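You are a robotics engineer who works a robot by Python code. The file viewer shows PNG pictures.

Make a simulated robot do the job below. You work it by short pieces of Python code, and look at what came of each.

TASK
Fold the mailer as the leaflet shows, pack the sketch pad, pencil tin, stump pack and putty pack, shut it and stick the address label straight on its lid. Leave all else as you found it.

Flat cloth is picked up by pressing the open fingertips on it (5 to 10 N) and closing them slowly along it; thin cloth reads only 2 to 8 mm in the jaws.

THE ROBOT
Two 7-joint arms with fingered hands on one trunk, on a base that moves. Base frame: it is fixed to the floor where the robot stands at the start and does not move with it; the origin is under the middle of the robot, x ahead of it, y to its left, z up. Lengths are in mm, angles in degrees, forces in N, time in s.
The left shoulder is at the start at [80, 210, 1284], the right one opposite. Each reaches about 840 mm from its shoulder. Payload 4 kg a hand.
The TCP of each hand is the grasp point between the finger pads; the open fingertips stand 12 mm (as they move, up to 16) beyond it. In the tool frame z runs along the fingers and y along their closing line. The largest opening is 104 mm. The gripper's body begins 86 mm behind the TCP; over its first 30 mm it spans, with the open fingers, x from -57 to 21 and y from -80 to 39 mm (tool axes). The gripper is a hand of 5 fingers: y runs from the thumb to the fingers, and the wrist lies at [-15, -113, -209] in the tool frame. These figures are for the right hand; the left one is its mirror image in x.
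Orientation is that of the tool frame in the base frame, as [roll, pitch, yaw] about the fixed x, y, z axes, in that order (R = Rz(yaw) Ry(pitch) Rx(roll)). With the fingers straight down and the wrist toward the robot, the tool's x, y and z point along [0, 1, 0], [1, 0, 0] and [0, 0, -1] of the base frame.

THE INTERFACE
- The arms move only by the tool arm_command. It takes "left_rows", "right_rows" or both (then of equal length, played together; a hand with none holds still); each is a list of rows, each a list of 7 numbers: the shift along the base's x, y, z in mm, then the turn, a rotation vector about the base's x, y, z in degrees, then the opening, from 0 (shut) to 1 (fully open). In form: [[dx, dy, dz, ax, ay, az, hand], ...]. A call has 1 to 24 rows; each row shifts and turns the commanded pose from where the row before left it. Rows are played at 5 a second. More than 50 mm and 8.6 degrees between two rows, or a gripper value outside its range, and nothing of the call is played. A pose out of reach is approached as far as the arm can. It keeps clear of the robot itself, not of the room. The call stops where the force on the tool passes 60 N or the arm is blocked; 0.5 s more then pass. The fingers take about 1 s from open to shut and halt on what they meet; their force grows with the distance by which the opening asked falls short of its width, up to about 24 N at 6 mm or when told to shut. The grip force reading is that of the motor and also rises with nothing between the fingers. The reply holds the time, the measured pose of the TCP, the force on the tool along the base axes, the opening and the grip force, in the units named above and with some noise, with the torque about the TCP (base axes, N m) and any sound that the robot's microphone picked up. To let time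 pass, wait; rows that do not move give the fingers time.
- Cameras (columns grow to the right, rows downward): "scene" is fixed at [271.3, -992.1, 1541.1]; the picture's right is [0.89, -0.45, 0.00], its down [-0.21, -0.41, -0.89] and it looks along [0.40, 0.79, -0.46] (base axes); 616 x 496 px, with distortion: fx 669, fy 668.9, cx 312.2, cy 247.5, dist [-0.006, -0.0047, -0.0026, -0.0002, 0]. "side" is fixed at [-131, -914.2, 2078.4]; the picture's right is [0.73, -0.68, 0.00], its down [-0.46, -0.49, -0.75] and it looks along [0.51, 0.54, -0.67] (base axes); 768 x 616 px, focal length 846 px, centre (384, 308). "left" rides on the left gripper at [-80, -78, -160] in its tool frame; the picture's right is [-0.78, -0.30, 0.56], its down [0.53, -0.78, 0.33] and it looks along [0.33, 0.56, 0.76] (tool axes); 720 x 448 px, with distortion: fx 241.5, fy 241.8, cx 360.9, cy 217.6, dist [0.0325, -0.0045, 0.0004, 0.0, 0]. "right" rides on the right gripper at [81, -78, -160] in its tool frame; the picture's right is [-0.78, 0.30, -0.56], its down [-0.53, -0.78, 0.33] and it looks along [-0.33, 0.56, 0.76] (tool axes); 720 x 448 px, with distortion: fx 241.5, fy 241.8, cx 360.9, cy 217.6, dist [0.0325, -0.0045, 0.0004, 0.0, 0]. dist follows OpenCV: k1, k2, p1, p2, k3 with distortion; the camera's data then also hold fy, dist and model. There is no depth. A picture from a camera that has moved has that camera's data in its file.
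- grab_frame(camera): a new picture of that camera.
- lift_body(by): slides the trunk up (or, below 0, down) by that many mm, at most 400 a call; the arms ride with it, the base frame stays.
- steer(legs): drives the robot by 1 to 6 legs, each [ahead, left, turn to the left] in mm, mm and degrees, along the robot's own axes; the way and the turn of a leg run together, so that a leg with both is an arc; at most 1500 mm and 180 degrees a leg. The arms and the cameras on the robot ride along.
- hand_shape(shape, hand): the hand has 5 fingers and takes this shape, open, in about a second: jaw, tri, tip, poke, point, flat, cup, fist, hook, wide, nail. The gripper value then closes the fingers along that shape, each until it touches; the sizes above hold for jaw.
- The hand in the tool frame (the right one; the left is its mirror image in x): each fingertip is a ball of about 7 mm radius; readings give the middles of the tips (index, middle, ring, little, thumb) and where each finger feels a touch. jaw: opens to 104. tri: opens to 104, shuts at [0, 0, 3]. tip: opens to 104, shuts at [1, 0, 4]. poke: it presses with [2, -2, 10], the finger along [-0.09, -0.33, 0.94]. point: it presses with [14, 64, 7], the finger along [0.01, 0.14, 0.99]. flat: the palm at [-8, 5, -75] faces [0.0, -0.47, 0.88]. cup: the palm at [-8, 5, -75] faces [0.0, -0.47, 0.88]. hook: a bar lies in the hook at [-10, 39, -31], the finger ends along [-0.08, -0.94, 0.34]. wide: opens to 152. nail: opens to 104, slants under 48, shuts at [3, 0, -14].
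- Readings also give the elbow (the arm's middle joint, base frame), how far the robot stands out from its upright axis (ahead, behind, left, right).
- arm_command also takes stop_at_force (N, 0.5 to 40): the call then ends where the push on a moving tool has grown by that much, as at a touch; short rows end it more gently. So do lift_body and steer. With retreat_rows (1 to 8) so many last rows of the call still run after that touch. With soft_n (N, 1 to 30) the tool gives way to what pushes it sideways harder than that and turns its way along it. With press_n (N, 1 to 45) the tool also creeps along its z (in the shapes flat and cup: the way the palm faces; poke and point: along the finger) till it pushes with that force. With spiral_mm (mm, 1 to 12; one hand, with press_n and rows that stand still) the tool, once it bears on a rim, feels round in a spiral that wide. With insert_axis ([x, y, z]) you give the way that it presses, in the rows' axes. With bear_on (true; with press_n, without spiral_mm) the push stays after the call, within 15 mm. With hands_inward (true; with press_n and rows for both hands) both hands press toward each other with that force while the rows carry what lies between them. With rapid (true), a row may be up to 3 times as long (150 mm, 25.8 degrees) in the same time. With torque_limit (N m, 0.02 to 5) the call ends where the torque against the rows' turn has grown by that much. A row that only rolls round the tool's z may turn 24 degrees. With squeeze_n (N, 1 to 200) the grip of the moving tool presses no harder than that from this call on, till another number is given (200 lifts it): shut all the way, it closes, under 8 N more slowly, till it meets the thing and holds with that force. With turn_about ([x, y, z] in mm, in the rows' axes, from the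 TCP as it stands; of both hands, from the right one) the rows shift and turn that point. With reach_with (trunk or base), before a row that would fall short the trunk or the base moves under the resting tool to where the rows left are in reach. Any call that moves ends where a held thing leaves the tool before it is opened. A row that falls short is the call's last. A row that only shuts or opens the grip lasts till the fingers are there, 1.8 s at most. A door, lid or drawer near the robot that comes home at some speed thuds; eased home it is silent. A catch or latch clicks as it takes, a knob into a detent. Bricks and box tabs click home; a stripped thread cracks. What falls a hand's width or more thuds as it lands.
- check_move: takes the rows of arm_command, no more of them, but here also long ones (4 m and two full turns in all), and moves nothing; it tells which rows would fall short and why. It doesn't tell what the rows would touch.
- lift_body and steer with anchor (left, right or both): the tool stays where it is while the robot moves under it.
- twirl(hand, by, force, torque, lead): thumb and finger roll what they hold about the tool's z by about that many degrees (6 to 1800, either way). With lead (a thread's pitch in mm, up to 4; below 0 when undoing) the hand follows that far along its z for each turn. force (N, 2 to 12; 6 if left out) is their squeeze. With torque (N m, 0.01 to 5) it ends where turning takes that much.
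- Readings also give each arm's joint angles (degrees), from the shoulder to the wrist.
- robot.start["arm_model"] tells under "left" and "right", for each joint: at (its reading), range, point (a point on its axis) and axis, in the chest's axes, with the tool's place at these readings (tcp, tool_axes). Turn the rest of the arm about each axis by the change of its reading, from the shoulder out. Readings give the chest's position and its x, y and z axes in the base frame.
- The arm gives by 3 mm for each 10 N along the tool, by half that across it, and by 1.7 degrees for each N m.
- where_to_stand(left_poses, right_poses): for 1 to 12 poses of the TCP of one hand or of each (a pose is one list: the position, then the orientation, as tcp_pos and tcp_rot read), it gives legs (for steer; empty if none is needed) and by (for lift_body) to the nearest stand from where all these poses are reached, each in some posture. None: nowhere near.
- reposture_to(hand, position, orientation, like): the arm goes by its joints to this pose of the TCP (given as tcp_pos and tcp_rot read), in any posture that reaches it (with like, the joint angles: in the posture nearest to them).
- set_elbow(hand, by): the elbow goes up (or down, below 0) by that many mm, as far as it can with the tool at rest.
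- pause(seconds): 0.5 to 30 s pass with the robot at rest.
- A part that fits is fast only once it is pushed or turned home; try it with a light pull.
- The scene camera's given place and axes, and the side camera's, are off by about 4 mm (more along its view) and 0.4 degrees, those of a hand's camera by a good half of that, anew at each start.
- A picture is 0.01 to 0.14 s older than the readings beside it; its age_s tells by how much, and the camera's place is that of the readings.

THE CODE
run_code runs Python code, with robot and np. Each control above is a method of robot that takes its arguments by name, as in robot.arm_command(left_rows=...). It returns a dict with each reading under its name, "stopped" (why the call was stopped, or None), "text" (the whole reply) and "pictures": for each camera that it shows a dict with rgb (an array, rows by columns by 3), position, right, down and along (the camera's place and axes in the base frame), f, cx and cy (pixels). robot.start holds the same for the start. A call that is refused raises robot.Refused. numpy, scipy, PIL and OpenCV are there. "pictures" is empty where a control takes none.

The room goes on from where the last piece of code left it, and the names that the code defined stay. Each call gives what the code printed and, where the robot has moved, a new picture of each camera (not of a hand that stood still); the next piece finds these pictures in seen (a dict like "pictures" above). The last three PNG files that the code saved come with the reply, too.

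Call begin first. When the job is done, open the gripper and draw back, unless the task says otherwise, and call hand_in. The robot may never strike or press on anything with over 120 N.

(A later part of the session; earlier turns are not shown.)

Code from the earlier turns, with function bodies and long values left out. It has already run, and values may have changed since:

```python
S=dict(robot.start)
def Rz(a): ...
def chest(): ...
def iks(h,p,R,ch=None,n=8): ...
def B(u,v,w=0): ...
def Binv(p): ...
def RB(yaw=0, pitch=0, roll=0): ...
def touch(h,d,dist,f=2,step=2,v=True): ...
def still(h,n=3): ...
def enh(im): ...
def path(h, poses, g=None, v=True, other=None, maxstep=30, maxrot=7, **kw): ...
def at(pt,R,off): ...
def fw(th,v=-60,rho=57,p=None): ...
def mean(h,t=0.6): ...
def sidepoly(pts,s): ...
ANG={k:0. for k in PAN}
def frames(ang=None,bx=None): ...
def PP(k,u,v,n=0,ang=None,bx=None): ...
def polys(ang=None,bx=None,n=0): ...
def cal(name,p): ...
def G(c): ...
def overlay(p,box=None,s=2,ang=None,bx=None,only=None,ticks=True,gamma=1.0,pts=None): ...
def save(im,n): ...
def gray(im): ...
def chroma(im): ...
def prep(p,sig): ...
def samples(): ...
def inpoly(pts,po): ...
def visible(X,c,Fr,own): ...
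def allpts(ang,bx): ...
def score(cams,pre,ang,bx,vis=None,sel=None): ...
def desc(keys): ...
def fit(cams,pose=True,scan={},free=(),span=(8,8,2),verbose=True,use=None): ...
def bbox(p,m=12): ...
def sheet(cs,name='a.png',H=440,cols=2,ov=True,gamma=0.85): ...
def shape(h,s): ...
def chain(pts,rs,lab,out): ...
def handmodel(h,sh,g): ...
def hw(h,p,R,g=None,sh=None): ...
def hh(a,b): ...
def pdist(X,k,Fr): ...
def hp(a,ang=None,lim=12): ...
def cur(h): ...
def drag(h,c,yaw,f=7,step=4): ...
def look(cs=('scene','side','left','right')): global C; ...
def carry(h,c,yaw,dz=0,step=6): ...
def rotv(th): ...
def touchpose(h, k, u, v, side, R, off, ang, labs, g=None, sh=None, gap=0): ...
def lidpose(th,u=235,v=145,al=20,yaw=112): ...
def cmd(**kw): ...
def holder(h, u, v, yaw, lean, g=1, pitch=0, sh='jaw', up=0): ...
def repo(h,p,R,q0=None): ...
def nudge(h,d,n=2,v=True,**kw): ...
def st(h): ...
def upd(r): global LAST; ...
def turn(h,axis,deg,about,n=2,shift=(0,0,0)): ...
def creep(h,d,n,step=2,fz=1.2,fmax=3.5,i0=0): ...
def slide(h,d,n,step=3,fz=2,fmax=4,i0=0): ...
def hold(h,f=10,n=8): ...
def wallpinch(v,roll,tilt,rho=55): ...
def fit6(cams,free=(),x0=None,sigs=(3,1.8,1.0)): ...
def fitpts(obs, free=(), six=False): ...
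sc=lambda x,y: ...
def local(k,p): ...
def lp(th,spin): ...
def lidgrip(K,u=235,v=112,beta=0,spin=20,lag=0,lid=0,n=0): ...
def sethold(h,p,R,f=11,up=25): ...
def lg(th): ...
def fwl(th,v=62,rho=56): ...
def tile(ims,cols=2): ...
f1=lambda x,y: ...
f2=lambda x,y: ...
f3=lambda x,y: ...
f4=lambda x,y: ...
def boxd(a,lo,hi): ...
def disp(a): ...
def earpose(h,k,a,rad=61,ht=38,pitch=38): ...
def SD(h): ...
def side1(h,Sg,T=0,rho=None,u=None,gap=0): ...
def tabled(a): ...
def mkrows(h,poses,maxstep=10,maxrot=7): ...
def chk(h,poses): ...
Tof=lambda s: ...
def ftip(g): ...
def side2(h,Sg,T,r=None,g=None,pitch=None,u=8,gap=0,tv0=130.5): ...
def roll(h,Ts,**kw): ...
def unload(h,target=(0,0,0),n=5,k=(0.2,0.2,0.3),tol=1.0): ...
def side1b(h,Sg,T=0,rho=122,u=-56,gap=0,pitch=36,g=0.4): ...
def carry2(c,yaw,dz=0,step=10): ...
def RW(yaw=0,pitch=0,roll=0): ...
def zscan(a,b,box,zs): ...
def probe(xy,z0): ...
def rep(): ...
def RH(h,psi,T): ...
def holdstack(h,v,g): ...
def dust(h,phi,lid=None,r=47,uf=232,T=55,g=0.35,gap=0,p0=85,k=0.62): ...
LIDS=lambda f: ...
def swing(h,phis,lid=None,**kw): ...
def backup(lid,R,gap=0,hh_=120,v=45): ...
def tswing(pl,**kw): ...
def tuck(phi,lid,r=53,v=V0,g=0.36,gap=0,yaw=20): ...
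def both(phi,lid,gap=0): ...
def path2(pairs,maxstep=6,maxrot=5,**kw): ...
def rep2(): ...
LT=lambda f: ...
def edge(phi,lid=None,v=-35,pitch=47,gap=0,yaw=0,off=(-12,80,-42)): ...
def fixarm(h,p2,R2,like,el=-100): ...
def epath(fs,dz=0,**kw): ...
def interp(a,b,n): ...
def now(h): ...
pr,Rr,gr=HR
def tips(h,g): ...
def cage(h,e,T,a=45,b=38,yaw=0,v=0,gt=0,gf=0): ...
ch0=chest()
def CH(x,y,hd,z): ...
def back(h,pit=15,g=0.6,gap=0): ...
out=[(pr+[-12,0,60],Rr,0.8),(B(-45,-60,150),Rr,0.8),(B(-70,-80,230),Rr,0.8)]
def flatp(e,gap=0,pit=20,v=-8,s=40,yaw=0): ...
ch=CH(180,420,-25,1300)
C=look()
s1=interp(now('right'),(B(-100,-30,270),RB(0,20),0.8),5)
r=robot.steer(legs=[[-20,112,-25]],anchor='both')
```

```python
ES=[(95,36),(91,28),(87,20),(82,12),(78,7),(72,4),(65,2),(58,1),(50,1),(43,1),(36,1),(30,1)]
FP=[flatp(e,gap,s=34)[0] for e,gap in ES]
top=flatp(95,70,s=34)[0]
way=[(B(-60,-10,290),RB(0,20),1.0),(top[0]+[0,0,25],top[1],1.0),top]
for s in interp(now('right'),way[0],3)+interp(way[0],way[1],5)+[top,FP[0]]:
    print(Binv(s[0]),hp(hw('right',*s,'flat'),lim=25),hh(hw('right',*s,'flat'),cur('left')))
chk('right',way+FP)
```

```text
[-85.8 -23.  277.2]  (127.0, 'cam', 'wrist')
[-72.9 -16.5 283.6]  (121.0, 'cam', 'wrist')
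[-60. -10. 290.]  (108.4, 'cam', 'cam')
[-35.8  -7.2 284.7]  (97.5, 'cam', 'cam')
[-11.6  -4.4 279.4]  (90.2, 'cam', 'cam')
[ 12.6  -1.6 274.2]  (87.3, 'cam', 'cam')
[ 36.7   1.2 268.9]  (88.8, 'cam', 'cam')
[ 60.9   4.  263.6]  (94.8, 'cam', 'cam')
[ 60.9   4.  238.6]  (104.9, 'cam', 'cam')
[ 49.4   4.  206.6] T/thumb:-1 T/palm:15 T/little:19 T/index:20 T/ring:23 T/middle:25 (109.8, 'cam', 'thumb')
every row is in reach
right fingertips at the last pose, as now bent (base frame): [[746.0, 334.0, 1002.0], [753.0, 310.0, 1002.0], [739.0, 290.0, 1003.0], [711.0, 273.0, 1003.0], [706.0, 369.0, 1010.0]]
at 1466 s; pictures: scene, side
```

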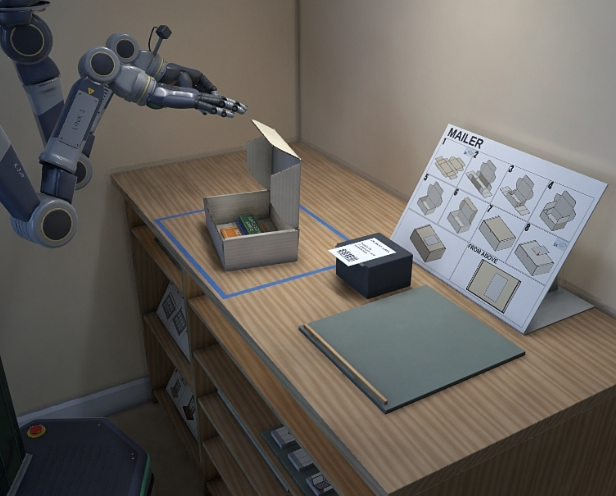

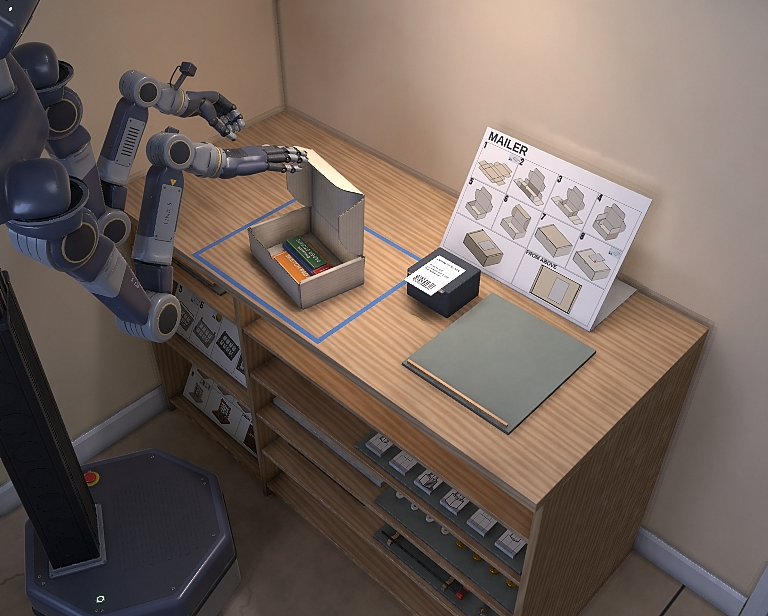

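```python
PL=(B(60,260,170),RB(-90,15),0.6)
sl=interp(now('left'),(B(0,280,240),RB(-20,30),0.6),4)+interp((B(0,280,240),RB(-20,30),0.6),PL,4)
for s in sl: print(hp(hw('left',*s,'jaw'),lim=40),hh(hw('left',*s,'jaw'),cur('right')),end=' | ')
path('left',sl); st('left')
path('right',way)
path('right',FP[:1],maxstep=10)
path('right',FP[1:6],maxstep=6)
print(mean('right')); st('right')
ANG.update(lid=18,T=72)
C=look(); sheet(C,'a.png',H=480)
```

```text
(136.4, 'cam', 'cam') |  (135.1, 'cam', 'cam') |  (147.2, 'cam', 'cam') |  (172.4, 'cam', 'cam') |  (218.5, 'cam', 'cam') |  (250.2, 'index', 'thumb') |  (252.6, 'index', 'thumb') |  (255.3, 'middle', 'thumb') | L p=[874.7, 559.8, 1018.0] rot=[164.7, 0.0, -9.2] F=[-0.3, -0.9, -0.9] w=62.7 g=0.1
t=1472.2 stopped=None left joints allow a turn about the tool's z of: [30.0, -240.0]
left [ 874.7  559.8 1018. ] [164.7, 0.0, -9.2] F [-0.05, -0.5, -0.3] touch None tips [-4.9, 38.4, 4.1] [-0.4, -39.7, 2.9] q [42.9, 58.8, -7.8, 39.9, 59.3, -112.4, -97.2]
R p=[836.5, 309.2, 1086.1] rot=[159.8, -0.2, 81.0] F=[0.0, 0.5, 0.5] w=0.0 g=0.0
t=1474.3 stopped=None right joints allow a turn about the tool's z of: [80.0, -120.0]
R p=[823.9, 310.3, 1058.6] rot=[159.8, 0.2, 81.0] F=[0.8, 0.4, 0.9] w=0.0 g=0.0
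t=1475.5 stopped=None right joints allow a turn about the tool's z of: [90.0, -120.0]
R p=[753.0, 319.9, 1022.4] rot=[160.3, 0.1, 80.9] F=[0.3, 0.9, 1.5] w=0.0 g=0.0
t=1479.4 stopped=None right_touch: [-, -, -, -, [39.5, 52.8, -42.0]] | right joints allow a turn about the tool's z of: [140.0, -200.0]
[0.21, 0.05, 1.96]
right [ 753.8  319.6 1021.8] [160.2, 0.1, 80.9] F [0.21, 0.05, 1.96] touch [None, None, None, [-55.0, 72.1, -31.9], [38.8, 54.0, -40.6]] tips [11.7, 95.0, -23.2] [39.3, 56.8, -46.8] q [-39.5, 28.5, -8.7, 88.5, -25.3, -67.6, 32.0]
at 1480 s; pictures: scene, right, left, side, a.png
```

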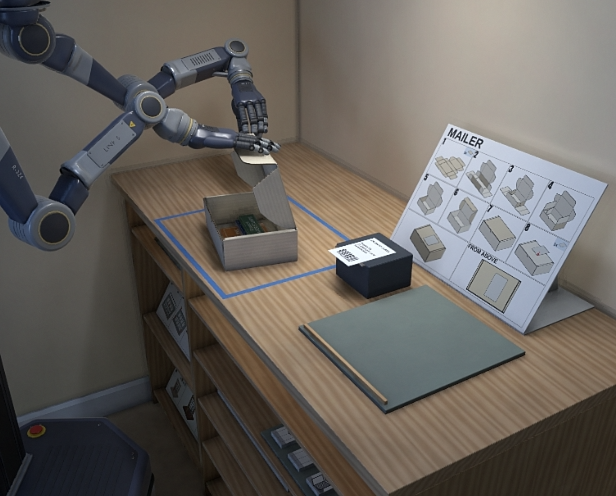

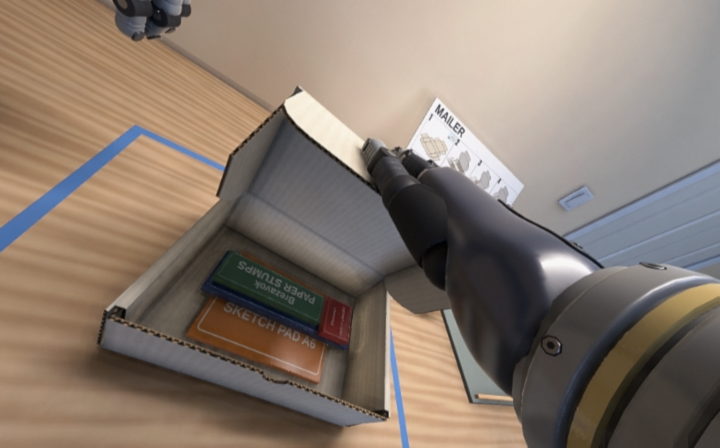

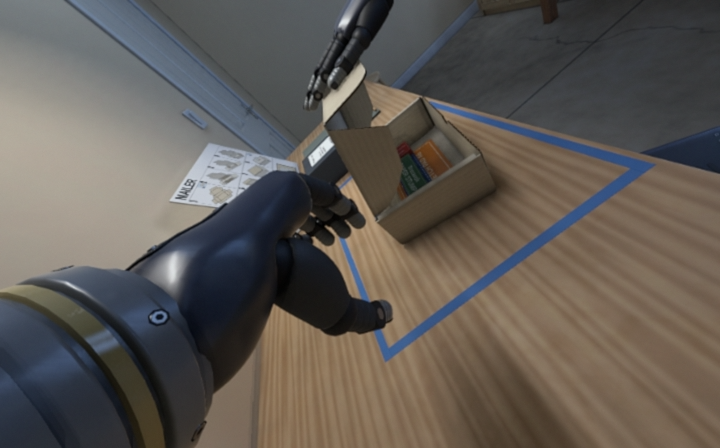

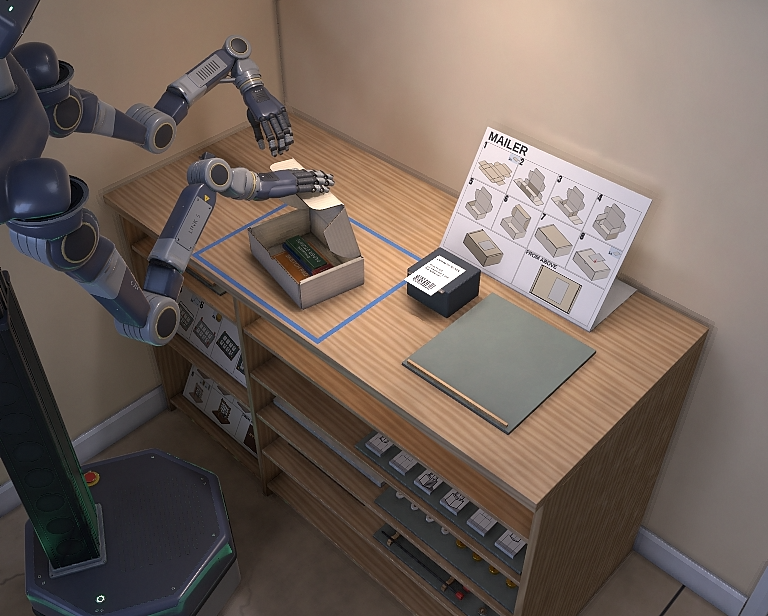

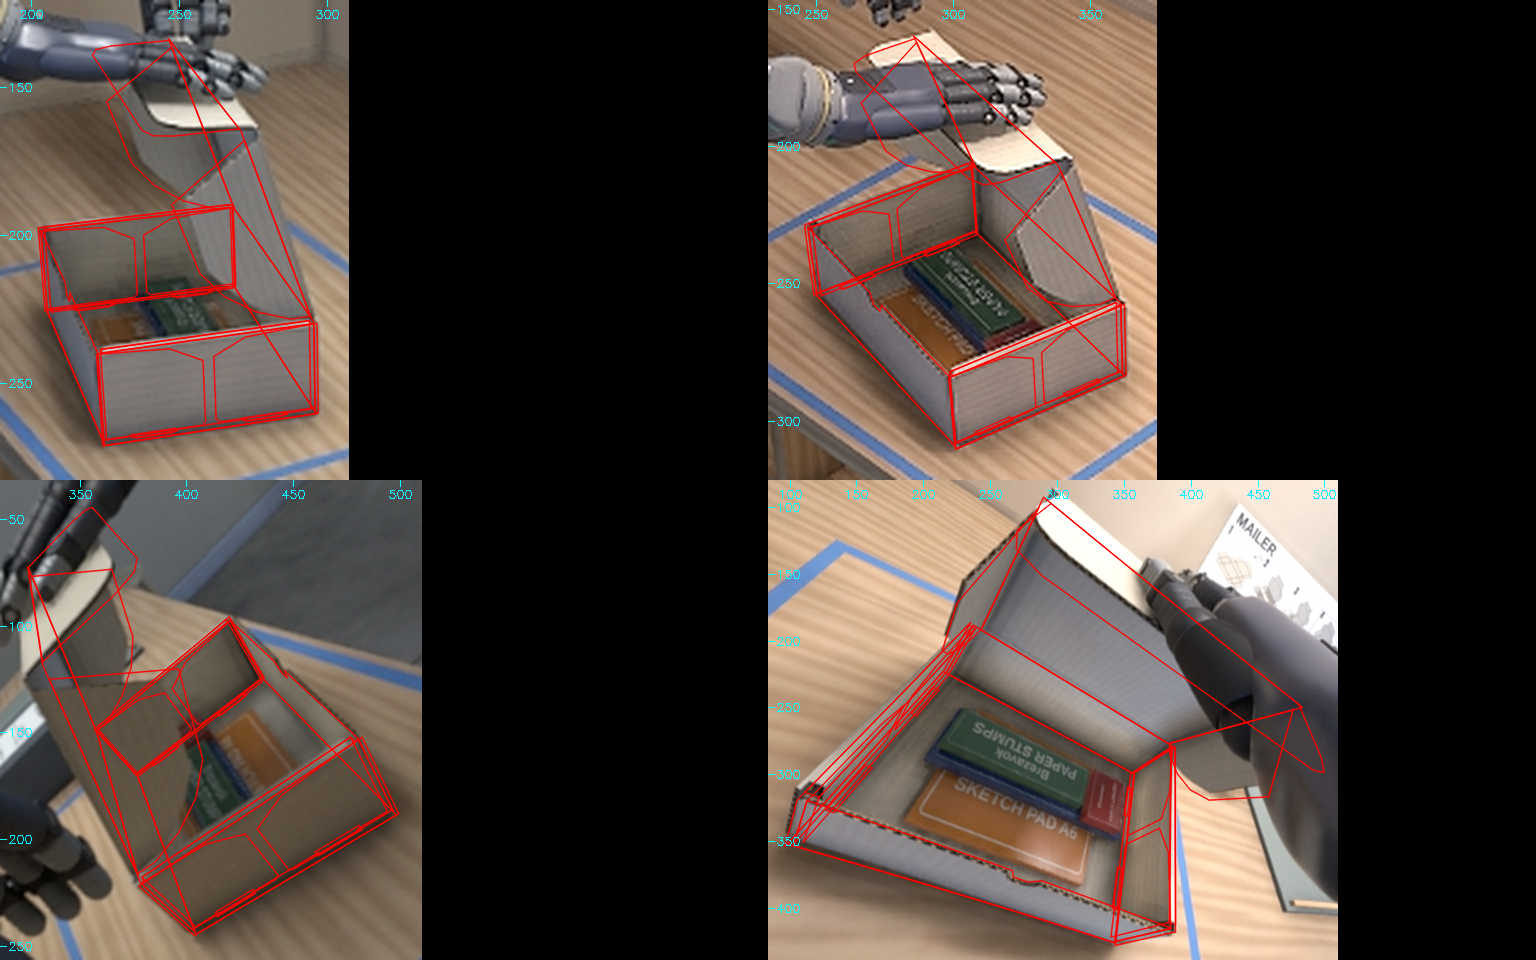

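```python
FP=[flatp(e,gap,s=40)[0] for e,gap in [(69,3),(63,2),(56,1),(48,1)]]
path('right',FP,maxstep=6)
print(mean('right')); st('right')
ANG.update(lid=41,T=68)
C=look(); sheet(C,'a.png',H=520)
```

```text
R p=[689.2, 332.1, 986.3] rot=[160.0, -0.2, 80.9] F=[0.3, -0.5, 2.1] w=0.0 g=0.0
t=1483.3 stopped=None right_touch: [[11.4, 84.7, -30.3], -, -, [-55.6, 75.2, -33.0], -] | right joints allow a turn about the tool's z of: [160.0, -230.0]
[0.22, -0.23, 2.14]
right [689.1 332.2 986.4] [159.9, -0.2, 80.9] F [0.22, -0.23, 2.14] touch [[12.0, 84.4, -30.7], None, None, [-55.1, 75.8, -32.2], None] tips [12.5, 97.3, -26.9] [41.7, 55.6, -47.3] q [-42.6, 15.8, -11.1, 97.9, -31.4, -67.2, 38.8]
at 1484 s; pictures: scene, right, side, a.png
```

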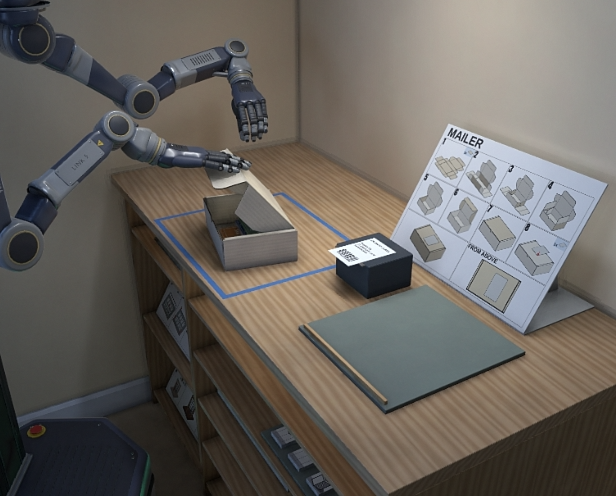

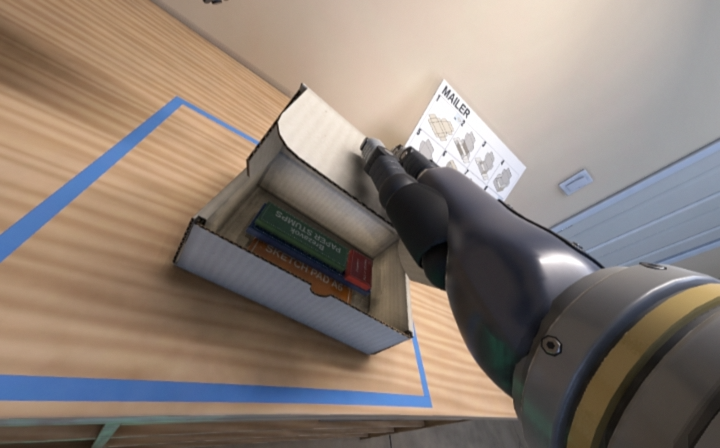

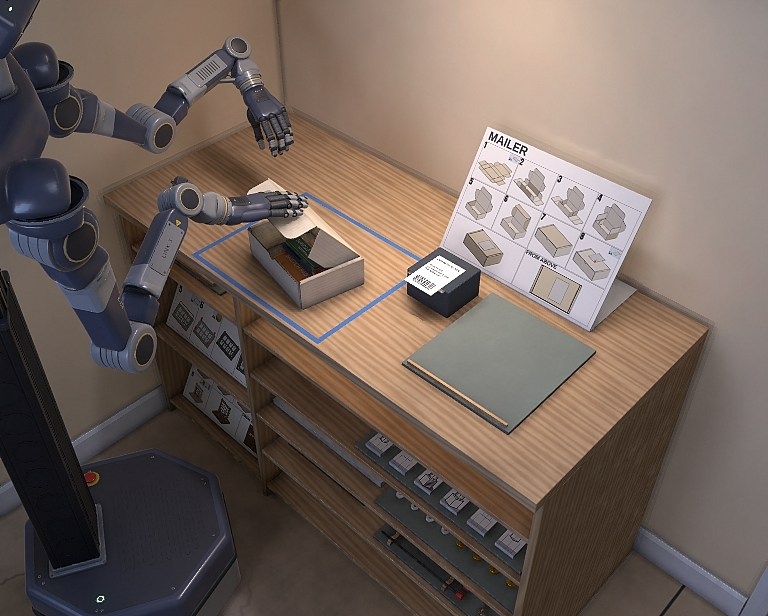

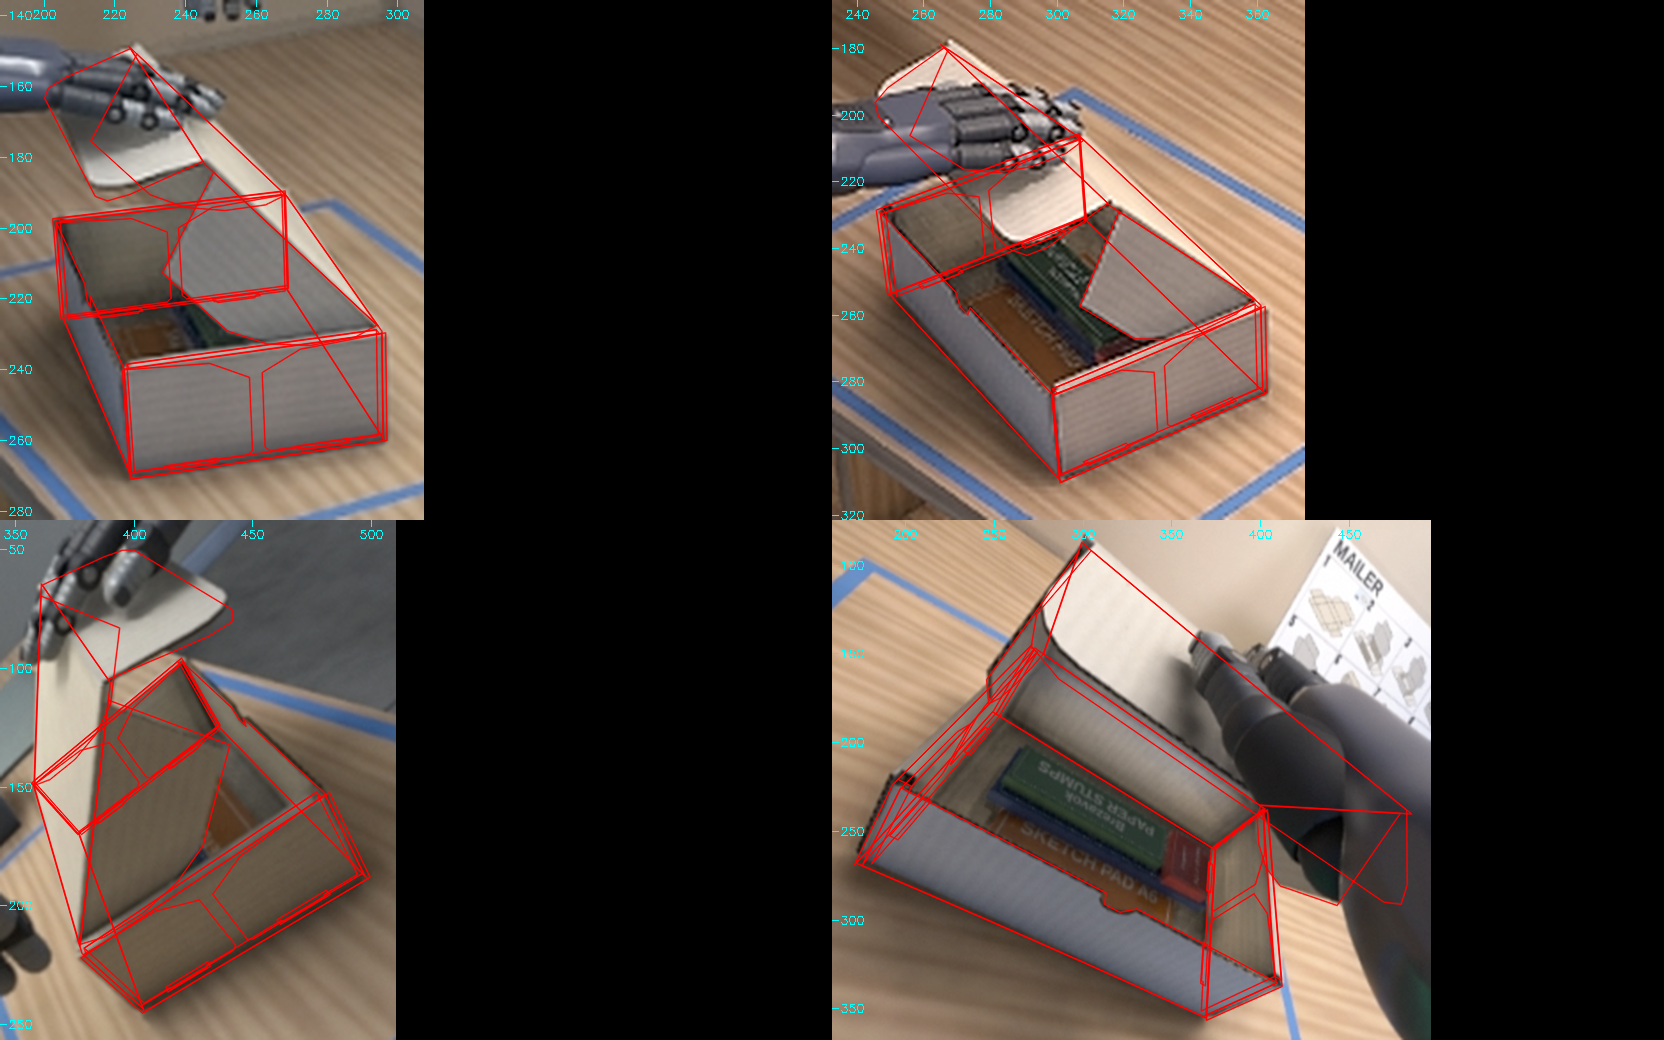

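```python
for e in (44,41,38):
    path('right',[flatp(e,1,s=40)[0]],maxstep=5,v=False); print(e,mean('right'))
ANG.update(lid=51,T=62)
C=look(); sheet(C,'a.png',H=520,ov=False)
```

```text
44 [0.07, 0.35, 1.79]
41 [-1.16, 0.43, 2.73]
38 [0.15, -0.35, 0.94]
at 1489 s; pictures: scene, right, side, a.png
```

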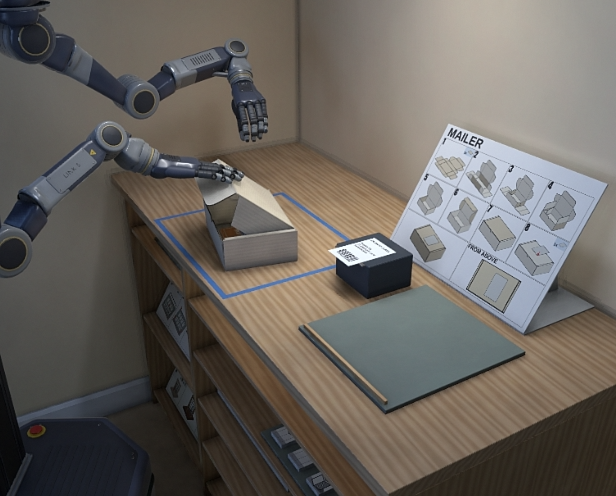

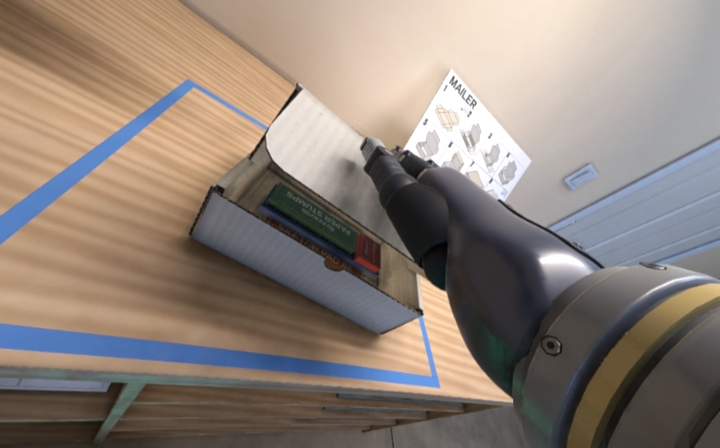

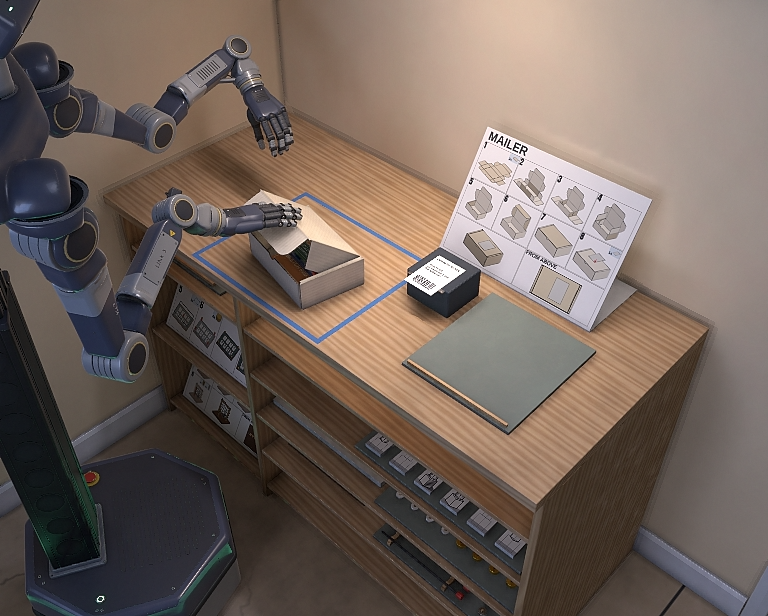

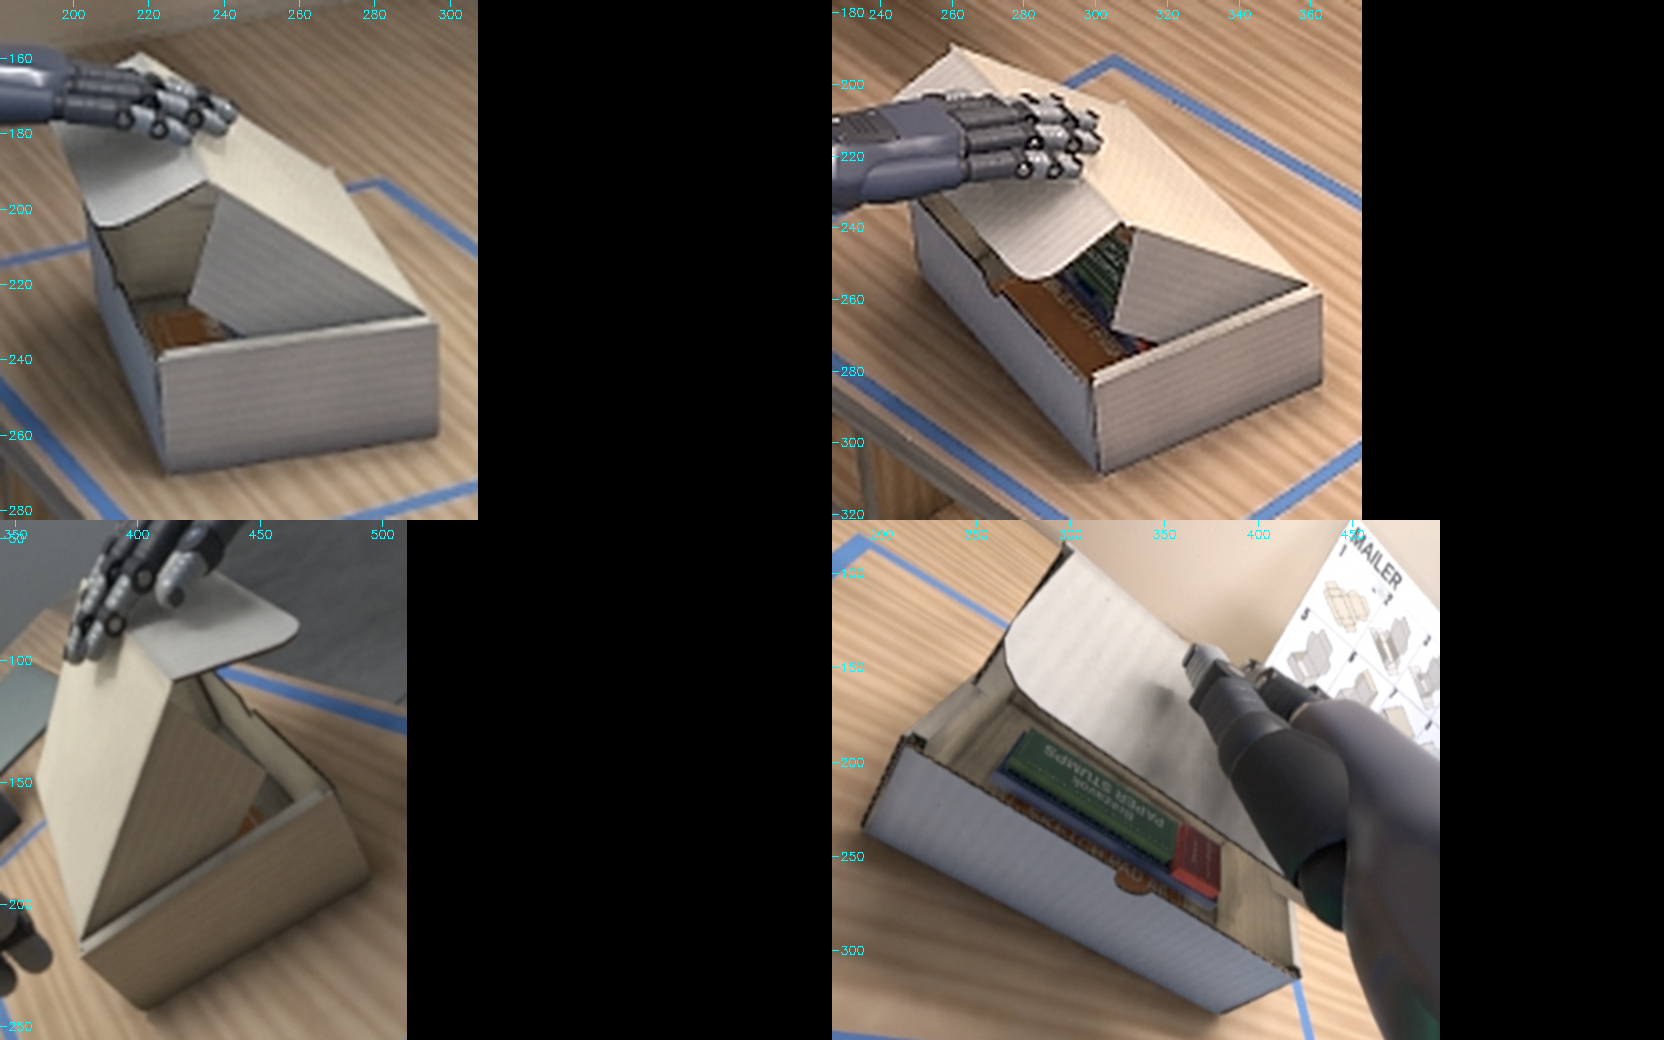

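```python
for e in (33,28):
    path('right',[flatp(e,1,s=40)[0]],maxstep=5,v=False); print(e,mean('right',1.0))
ANG.update(lid=61,T=61)
C=look(); sheet(C,'b.png',H=480)
path('right',[flatp(e,1,s=38)[0] for e in (34,40,46,52)],maxstep=6,v=False); print(mean('right',1.0), S['right_touch'] if 'right_touch' in LAST else None)
path('right',[flatp(57,6,s=38)[0],flatp(62,18,s=38)[0],flatp(64,45,s=38)[0]],maxstep=7)
ANG.update(lid=35,T=61)
C=look(); fit(C,pose=False,scan={'lid':(25,55)}); fit(C,pose=False,scan={'T':(50,72)}); sheet(C,'a.png',H=480)
```

```text
33 [-0.8, -0.34, 2.01]
28 [-0.27, 0.31, 1.71]
[0.15, 0.05, 0.01] None
R p=[743.6, 322.2, 1051.6] rot=[160.3, -0.1, 81.1] F=[0.3, -0.3, 0.4] w=96.1 g=0.1
t=1499.4 stopped=None right joints allow a turn about the tool's z of: [150.0, -210.0]
box [775.5 313.5 850. ] -9.0 {'F': 90, 'K': 90, 'lid': 45, 'T': 61, 'eFL': 90, 'eKL': 90, 'DL': 88, 'SL': 90, 'PL': 90, 'IL': 90, 'eFR': 90, 'eKR': 90, 'DR': 87, 'SR': 90, 'PR': 90, 'IR': 90} score 492
box [775.5 313.5 850. ] -9.0 {'F': 90, 'K': 90, 'lid': 45, 'T': 62, 'eFL': 90, 'eKL': 90, 'DL': 88, 'SL': 90, 'PL': 90, 'IL': 90, 'eFR': 90, 'eKR': 90, 'DR': 87, 'SR': 90, 'PR': 90, 'IR': 90} score 495
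at 1499 s; pictures: scene, right, side, b.png, a.png
```

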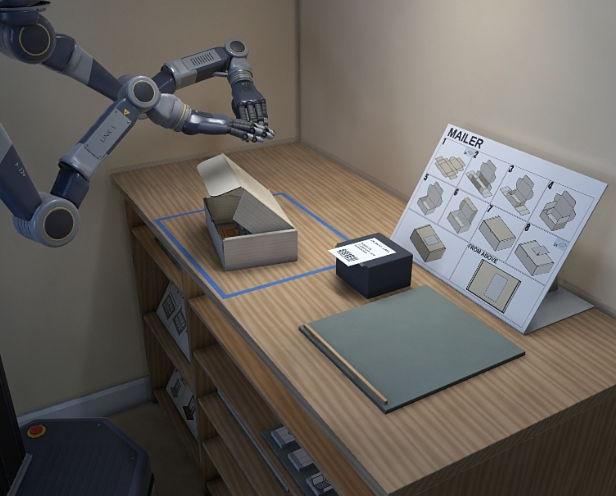

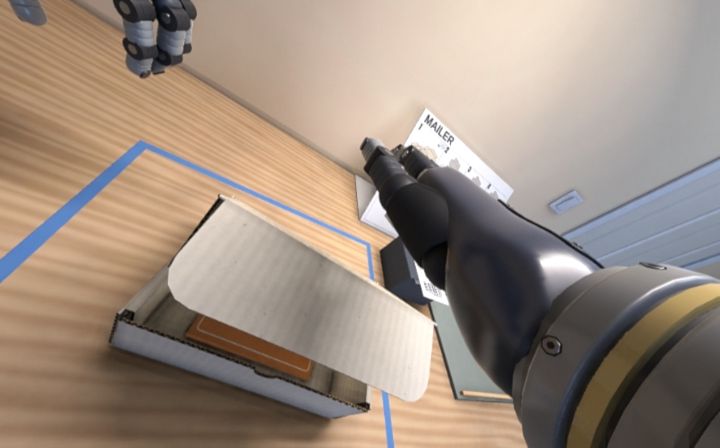

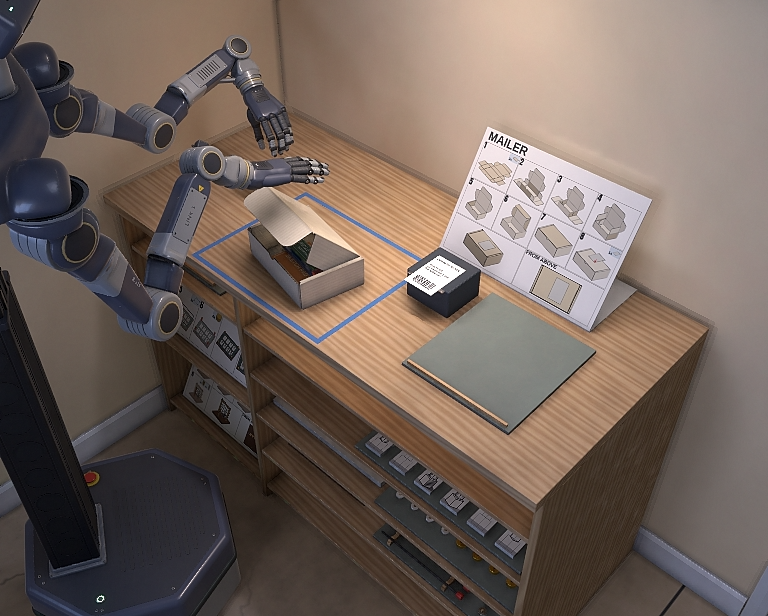

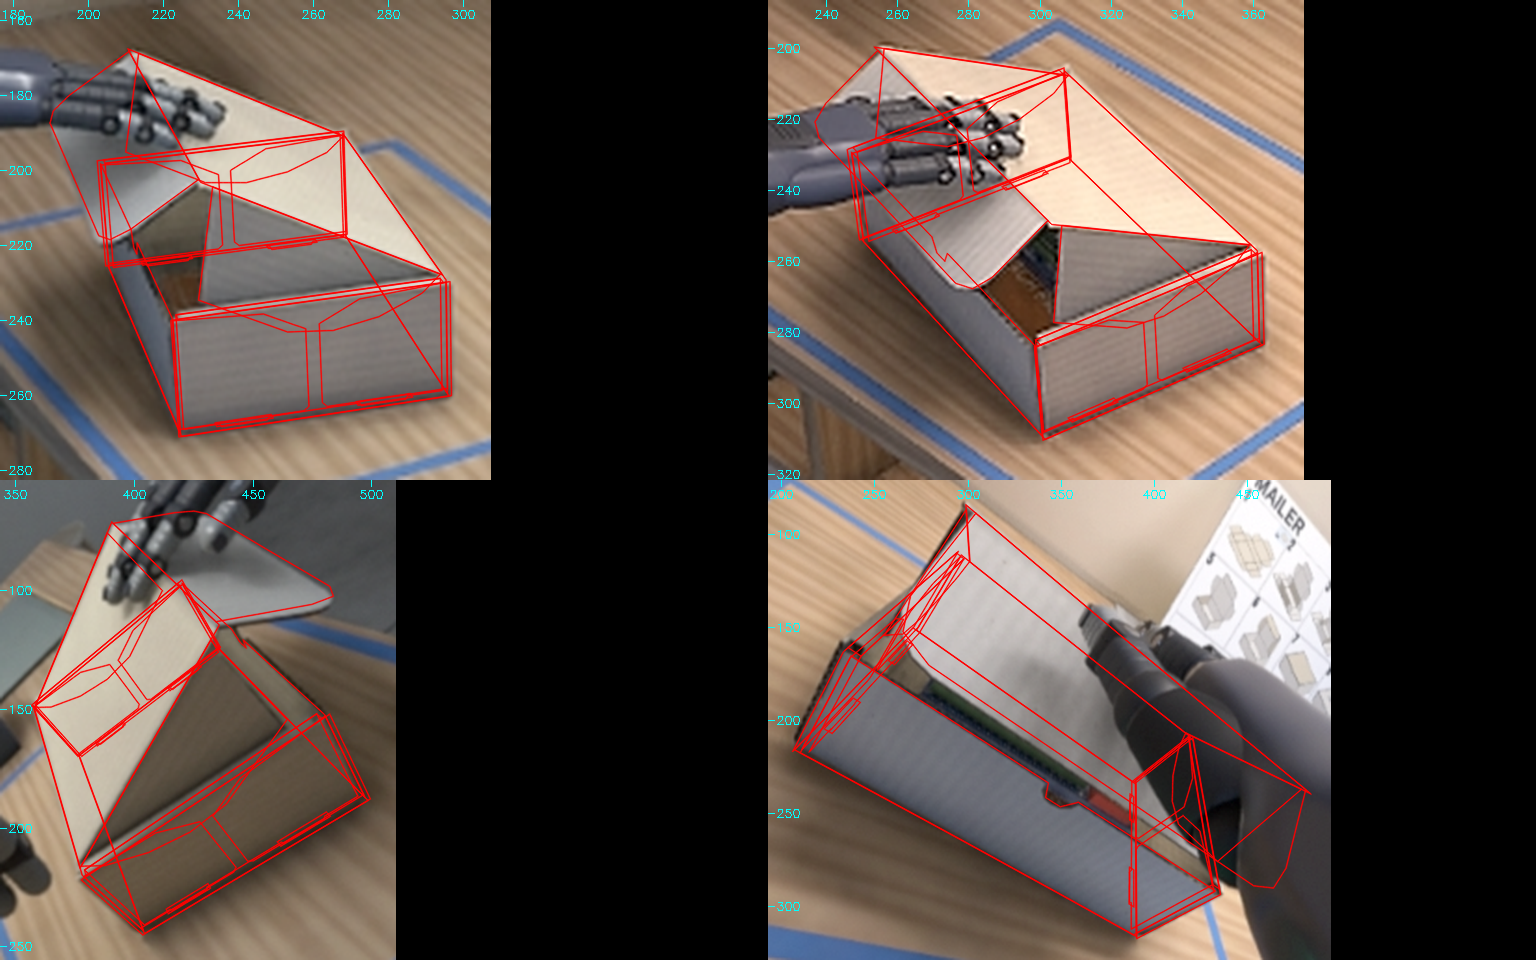

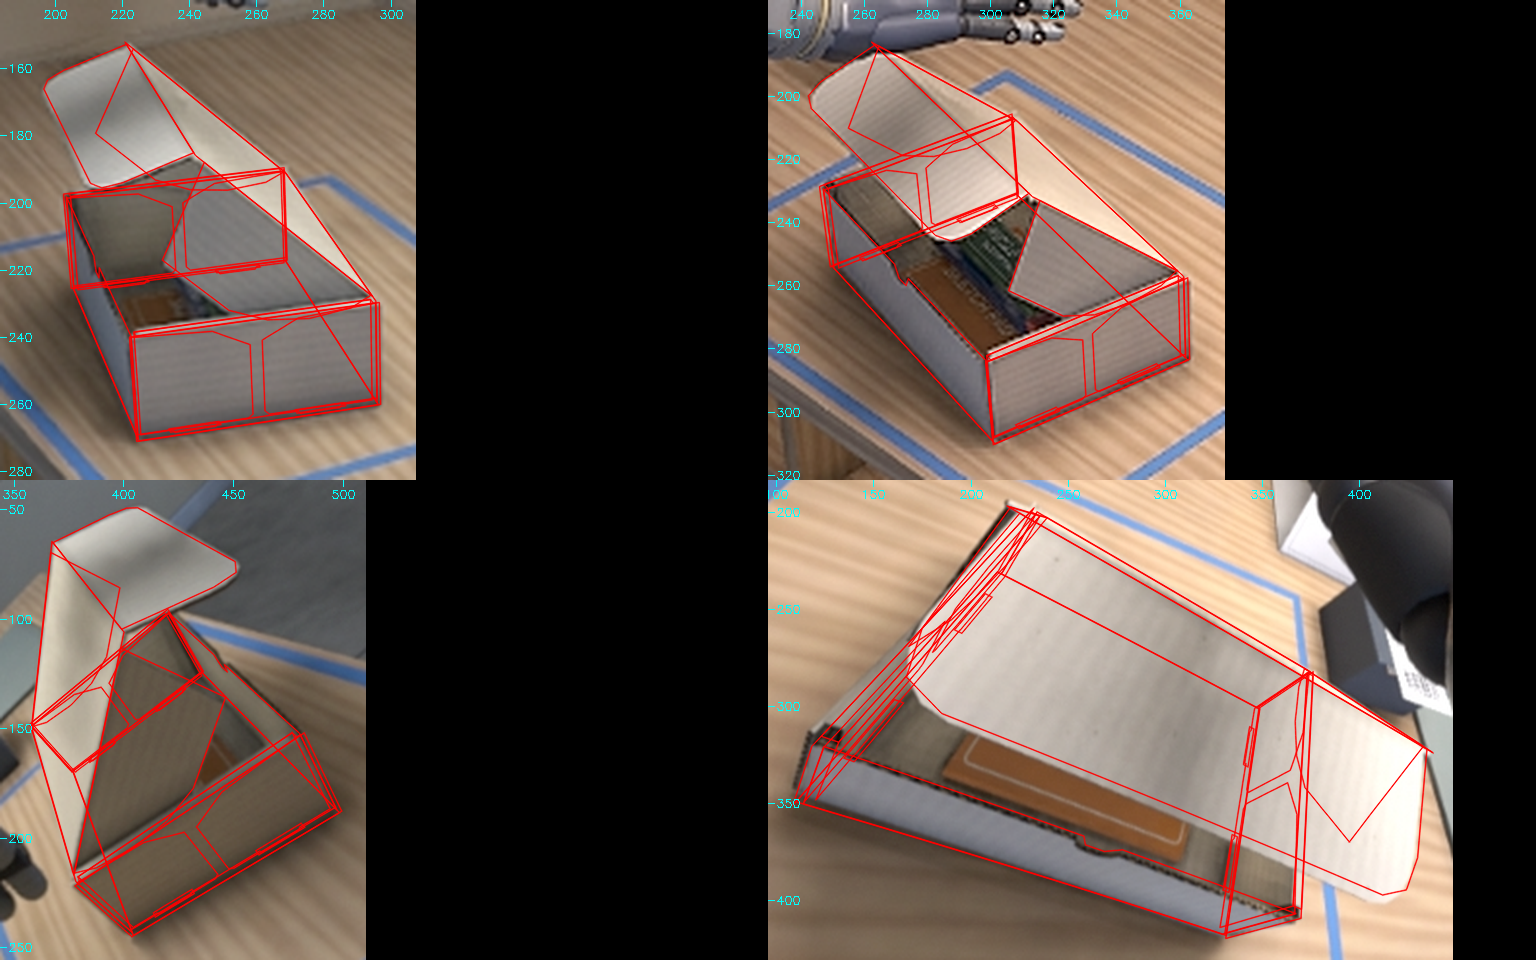

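```python
ANG.update(lid=45,T=62)
path('right',[(B(-45,0,260),RB(10,5),1.0)])
shape('right','jaw')
r=robot.lift_body(by=-70,anchor='both'); upd(r); print(r['stopped'])
r=robot.steer(legs=[[20,8,0]],anchor='both'); upd(r); print(r['stopped'],S['robot x, y, heading'],S['chest position'])
st('left'); st('right')
bk=back('left')
BP=[(B(125,170,130),bk[1],0.6),(B(125,40,90),bk[1],0.6),(B(118,0,45),bk[1],0.6),(B(110,0,26),bk[1],0.6),(B(99,0,26),bk[1],0.6)]
prev=now('left')
for s in BP:
    for x in interp(prev,s,3): print(Binv(x[0]),hp(hw('left',*x,'jaw'),lim=14),hh(hw('left',*x,'jaw'),cur('right')))
    prev=s
chk('left',BP)
CG=[]
for e,T,gt,gf in ((45,62,25,25),(45,62,3,3),(41,66,0,0),(37,74,0,0),(34,82,0,0),(31,90,0,0),(29,97,0,0),(28,103,0,0),(24,103,0,0),(20,101,0,0)):
    ps,ang,pit=cage('right',e,T,45,42 if gt<10 else 42,12,gt=gt,gf=gf); CG.append(ps)
    print(e,T,Binv(ps[0]),round(pit,1),round(ps[2],2),hp(hw('right',*ps,'jaw'),ang,lim=6),hh(hw('right',*ps,'jaw'),hw('left',*bk,'jaw')))
chk('right',CG)
```

```text
R p=[730.4, 321.3, 1112.2] rot=[174.8, 0.0, 91.0] F=[-0.4, -0.7, 1.0] w=96.1 g=0.2
t=1500.5 stopped=None right joints allow a turn about the tool's z of: [120.0, -140.0]
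None
None [250.2, 418.0, -25.2] [256.8, 419.6, 1232.4]
left [ 875.2  560.3 1018.5] [164.7, 0.0, -9.2] F [-0.1, -0.09, 0.06] touch None tips [-4.9, 38.4, 4.1] [-0.4, -39.7, 2.9] q [49.4, 60.9, -19.6, 52.3, 75.3, -115.7, -83.1]
right [ 730.9  321.8 1111.9] [174.8, 0.1, 90.9] F [0.15, 0.05, 0.01] touch None tips [7.2, 59.0, 2.2] [-0.3, -59.2, 1.7] q [-38.7, 55.5, -4.1, 93.1, -8.0, -107.4, 11.1]
[ 81.6 229.6 155.7]  (181.2, 'middle', 'index')
[103.3 199.8 142.8]  (171.6, 'middle', 'index')
[125. 170. 130.]  (166.6, 'index', 'index')
[125.  126.7 116.7]  (141.1, 'index', 'index')
[125.   83.3 103.3]  (124.5, 'index', 'index')
[125.  40.  90.]  (121.3, 'cam', 'index')
[122.7  26.7  75. ]  (112.5, 'cam', 'index')
[120.3  13.3  60. ]  (106.3, 'cam', 'index')
[118.   0.  45.]  (102.8, 'cam', 'index')
[115.3  -0.   38.7]  (106.1, 'cam', 'index')
[112.7  -0.   32.3] DL/cam:11 lid/cam:11 table/thumb:12 (109.8, 'cam', 'index')
[110.  -0.  26.] DL/cam:5 lid/cam:5 table/thumb:6 K/index:13 lid/index:13 (113.6, 'cam', 'index')
[106.3  -0.   26. ] DL/cam:3 lid/cam:3 table/thumb:6 K/index:9 lid/index:9 K/thumb:12 lid/thumb:12 (113.3, 'cam', 'index')
[102.7  -0.   26. ] DL/cam:1 lid/cam:1 K/index:5 lid/index:5 table/thumb:6 K/thumb:8 lid/thumb:8 (113.0, 'cam', 'index')
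[99. -0. 26.] DL/cam:-2 lid/cam:-2 K/index:2 lid/index:2 K/thumb:5 lid/thumb:5 table/thumb:6 (112.8, 'cam', 'index')
every row is in reach
left fingertips at the last pose, as now bent (base frame): [[861.0, 261.0, 883.0], [878.0, 259.0, 883.0], [893.0, 257.0, 887.0], [908.0, 255.0, 899.0], [878.0, 334.0, 864.0]]
45 62 [-30.4  11.5 196.7] -11.6 0.92  (64.5, 'index', 'cam')
45 62 [-35.2   9.1 178.4] -11.0 0.69 lid/index:3 T/thumb:4 lid/middle:6 (66.7, 'index', 'cam')
41 66 [-42.4   8.7 166.1] -4.9 0.65 lid/index:0 T/thumb:1 lid/middle:3 (67.7, 'index', 'cam')
37 74 [-47.6   8.4 154.4] 3.2 0.62 lid/index:0 T/thumb:1 lid/middle:3 (69.5, 'index', 'cam')
34 82 [-50.1   7.9 145. ] 10.4 0.59 T/thumb:0 lid/index:0 lid/middle:2 (71.7, 'index', 'cam')
31 90 [-51.7   7.2 135.7] 17.5 0.56 lid/index:0 T/thumb:1 lid/middle:2 (74.5, 'index', 'cam')
29 97 [-51.7   6.5 129.4] 23.3 0.53 T/thumb:0 lid/index:1 lid/middle:2 (76.9, 'index', 'cam')
28 103 [-50.8   6.  125.8] 27.5 0.5 T/thumb:1 lid/index:1 lid/middle:2 (78.4, 'index', 'cam')
24 103 [-54.1   5.7 116.6] 31.5 0.5 T/thumb:0 lid/index:1 lid/middle:2 lid/ring:6 (81.9, 'index', 'cam')
20 101 [-57.4   5.5 107.5] 34.4 0.5 lid/index:0 T/thumb:1 lid/middle:2 lid/ring:5 (85.6, 'index', 'cam')
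every row is in reach
right fingertips at the last pose, as now bent (base frame): [[768.0, 337.0, 989.0], [770.0, 319.0, 988.0], [769.0, 302.0, 991.0], [757.0, 286.0, 1006.0], [671.0, 325.0, 924.0]]
at 1506 s; pictures: scene, right, side
```

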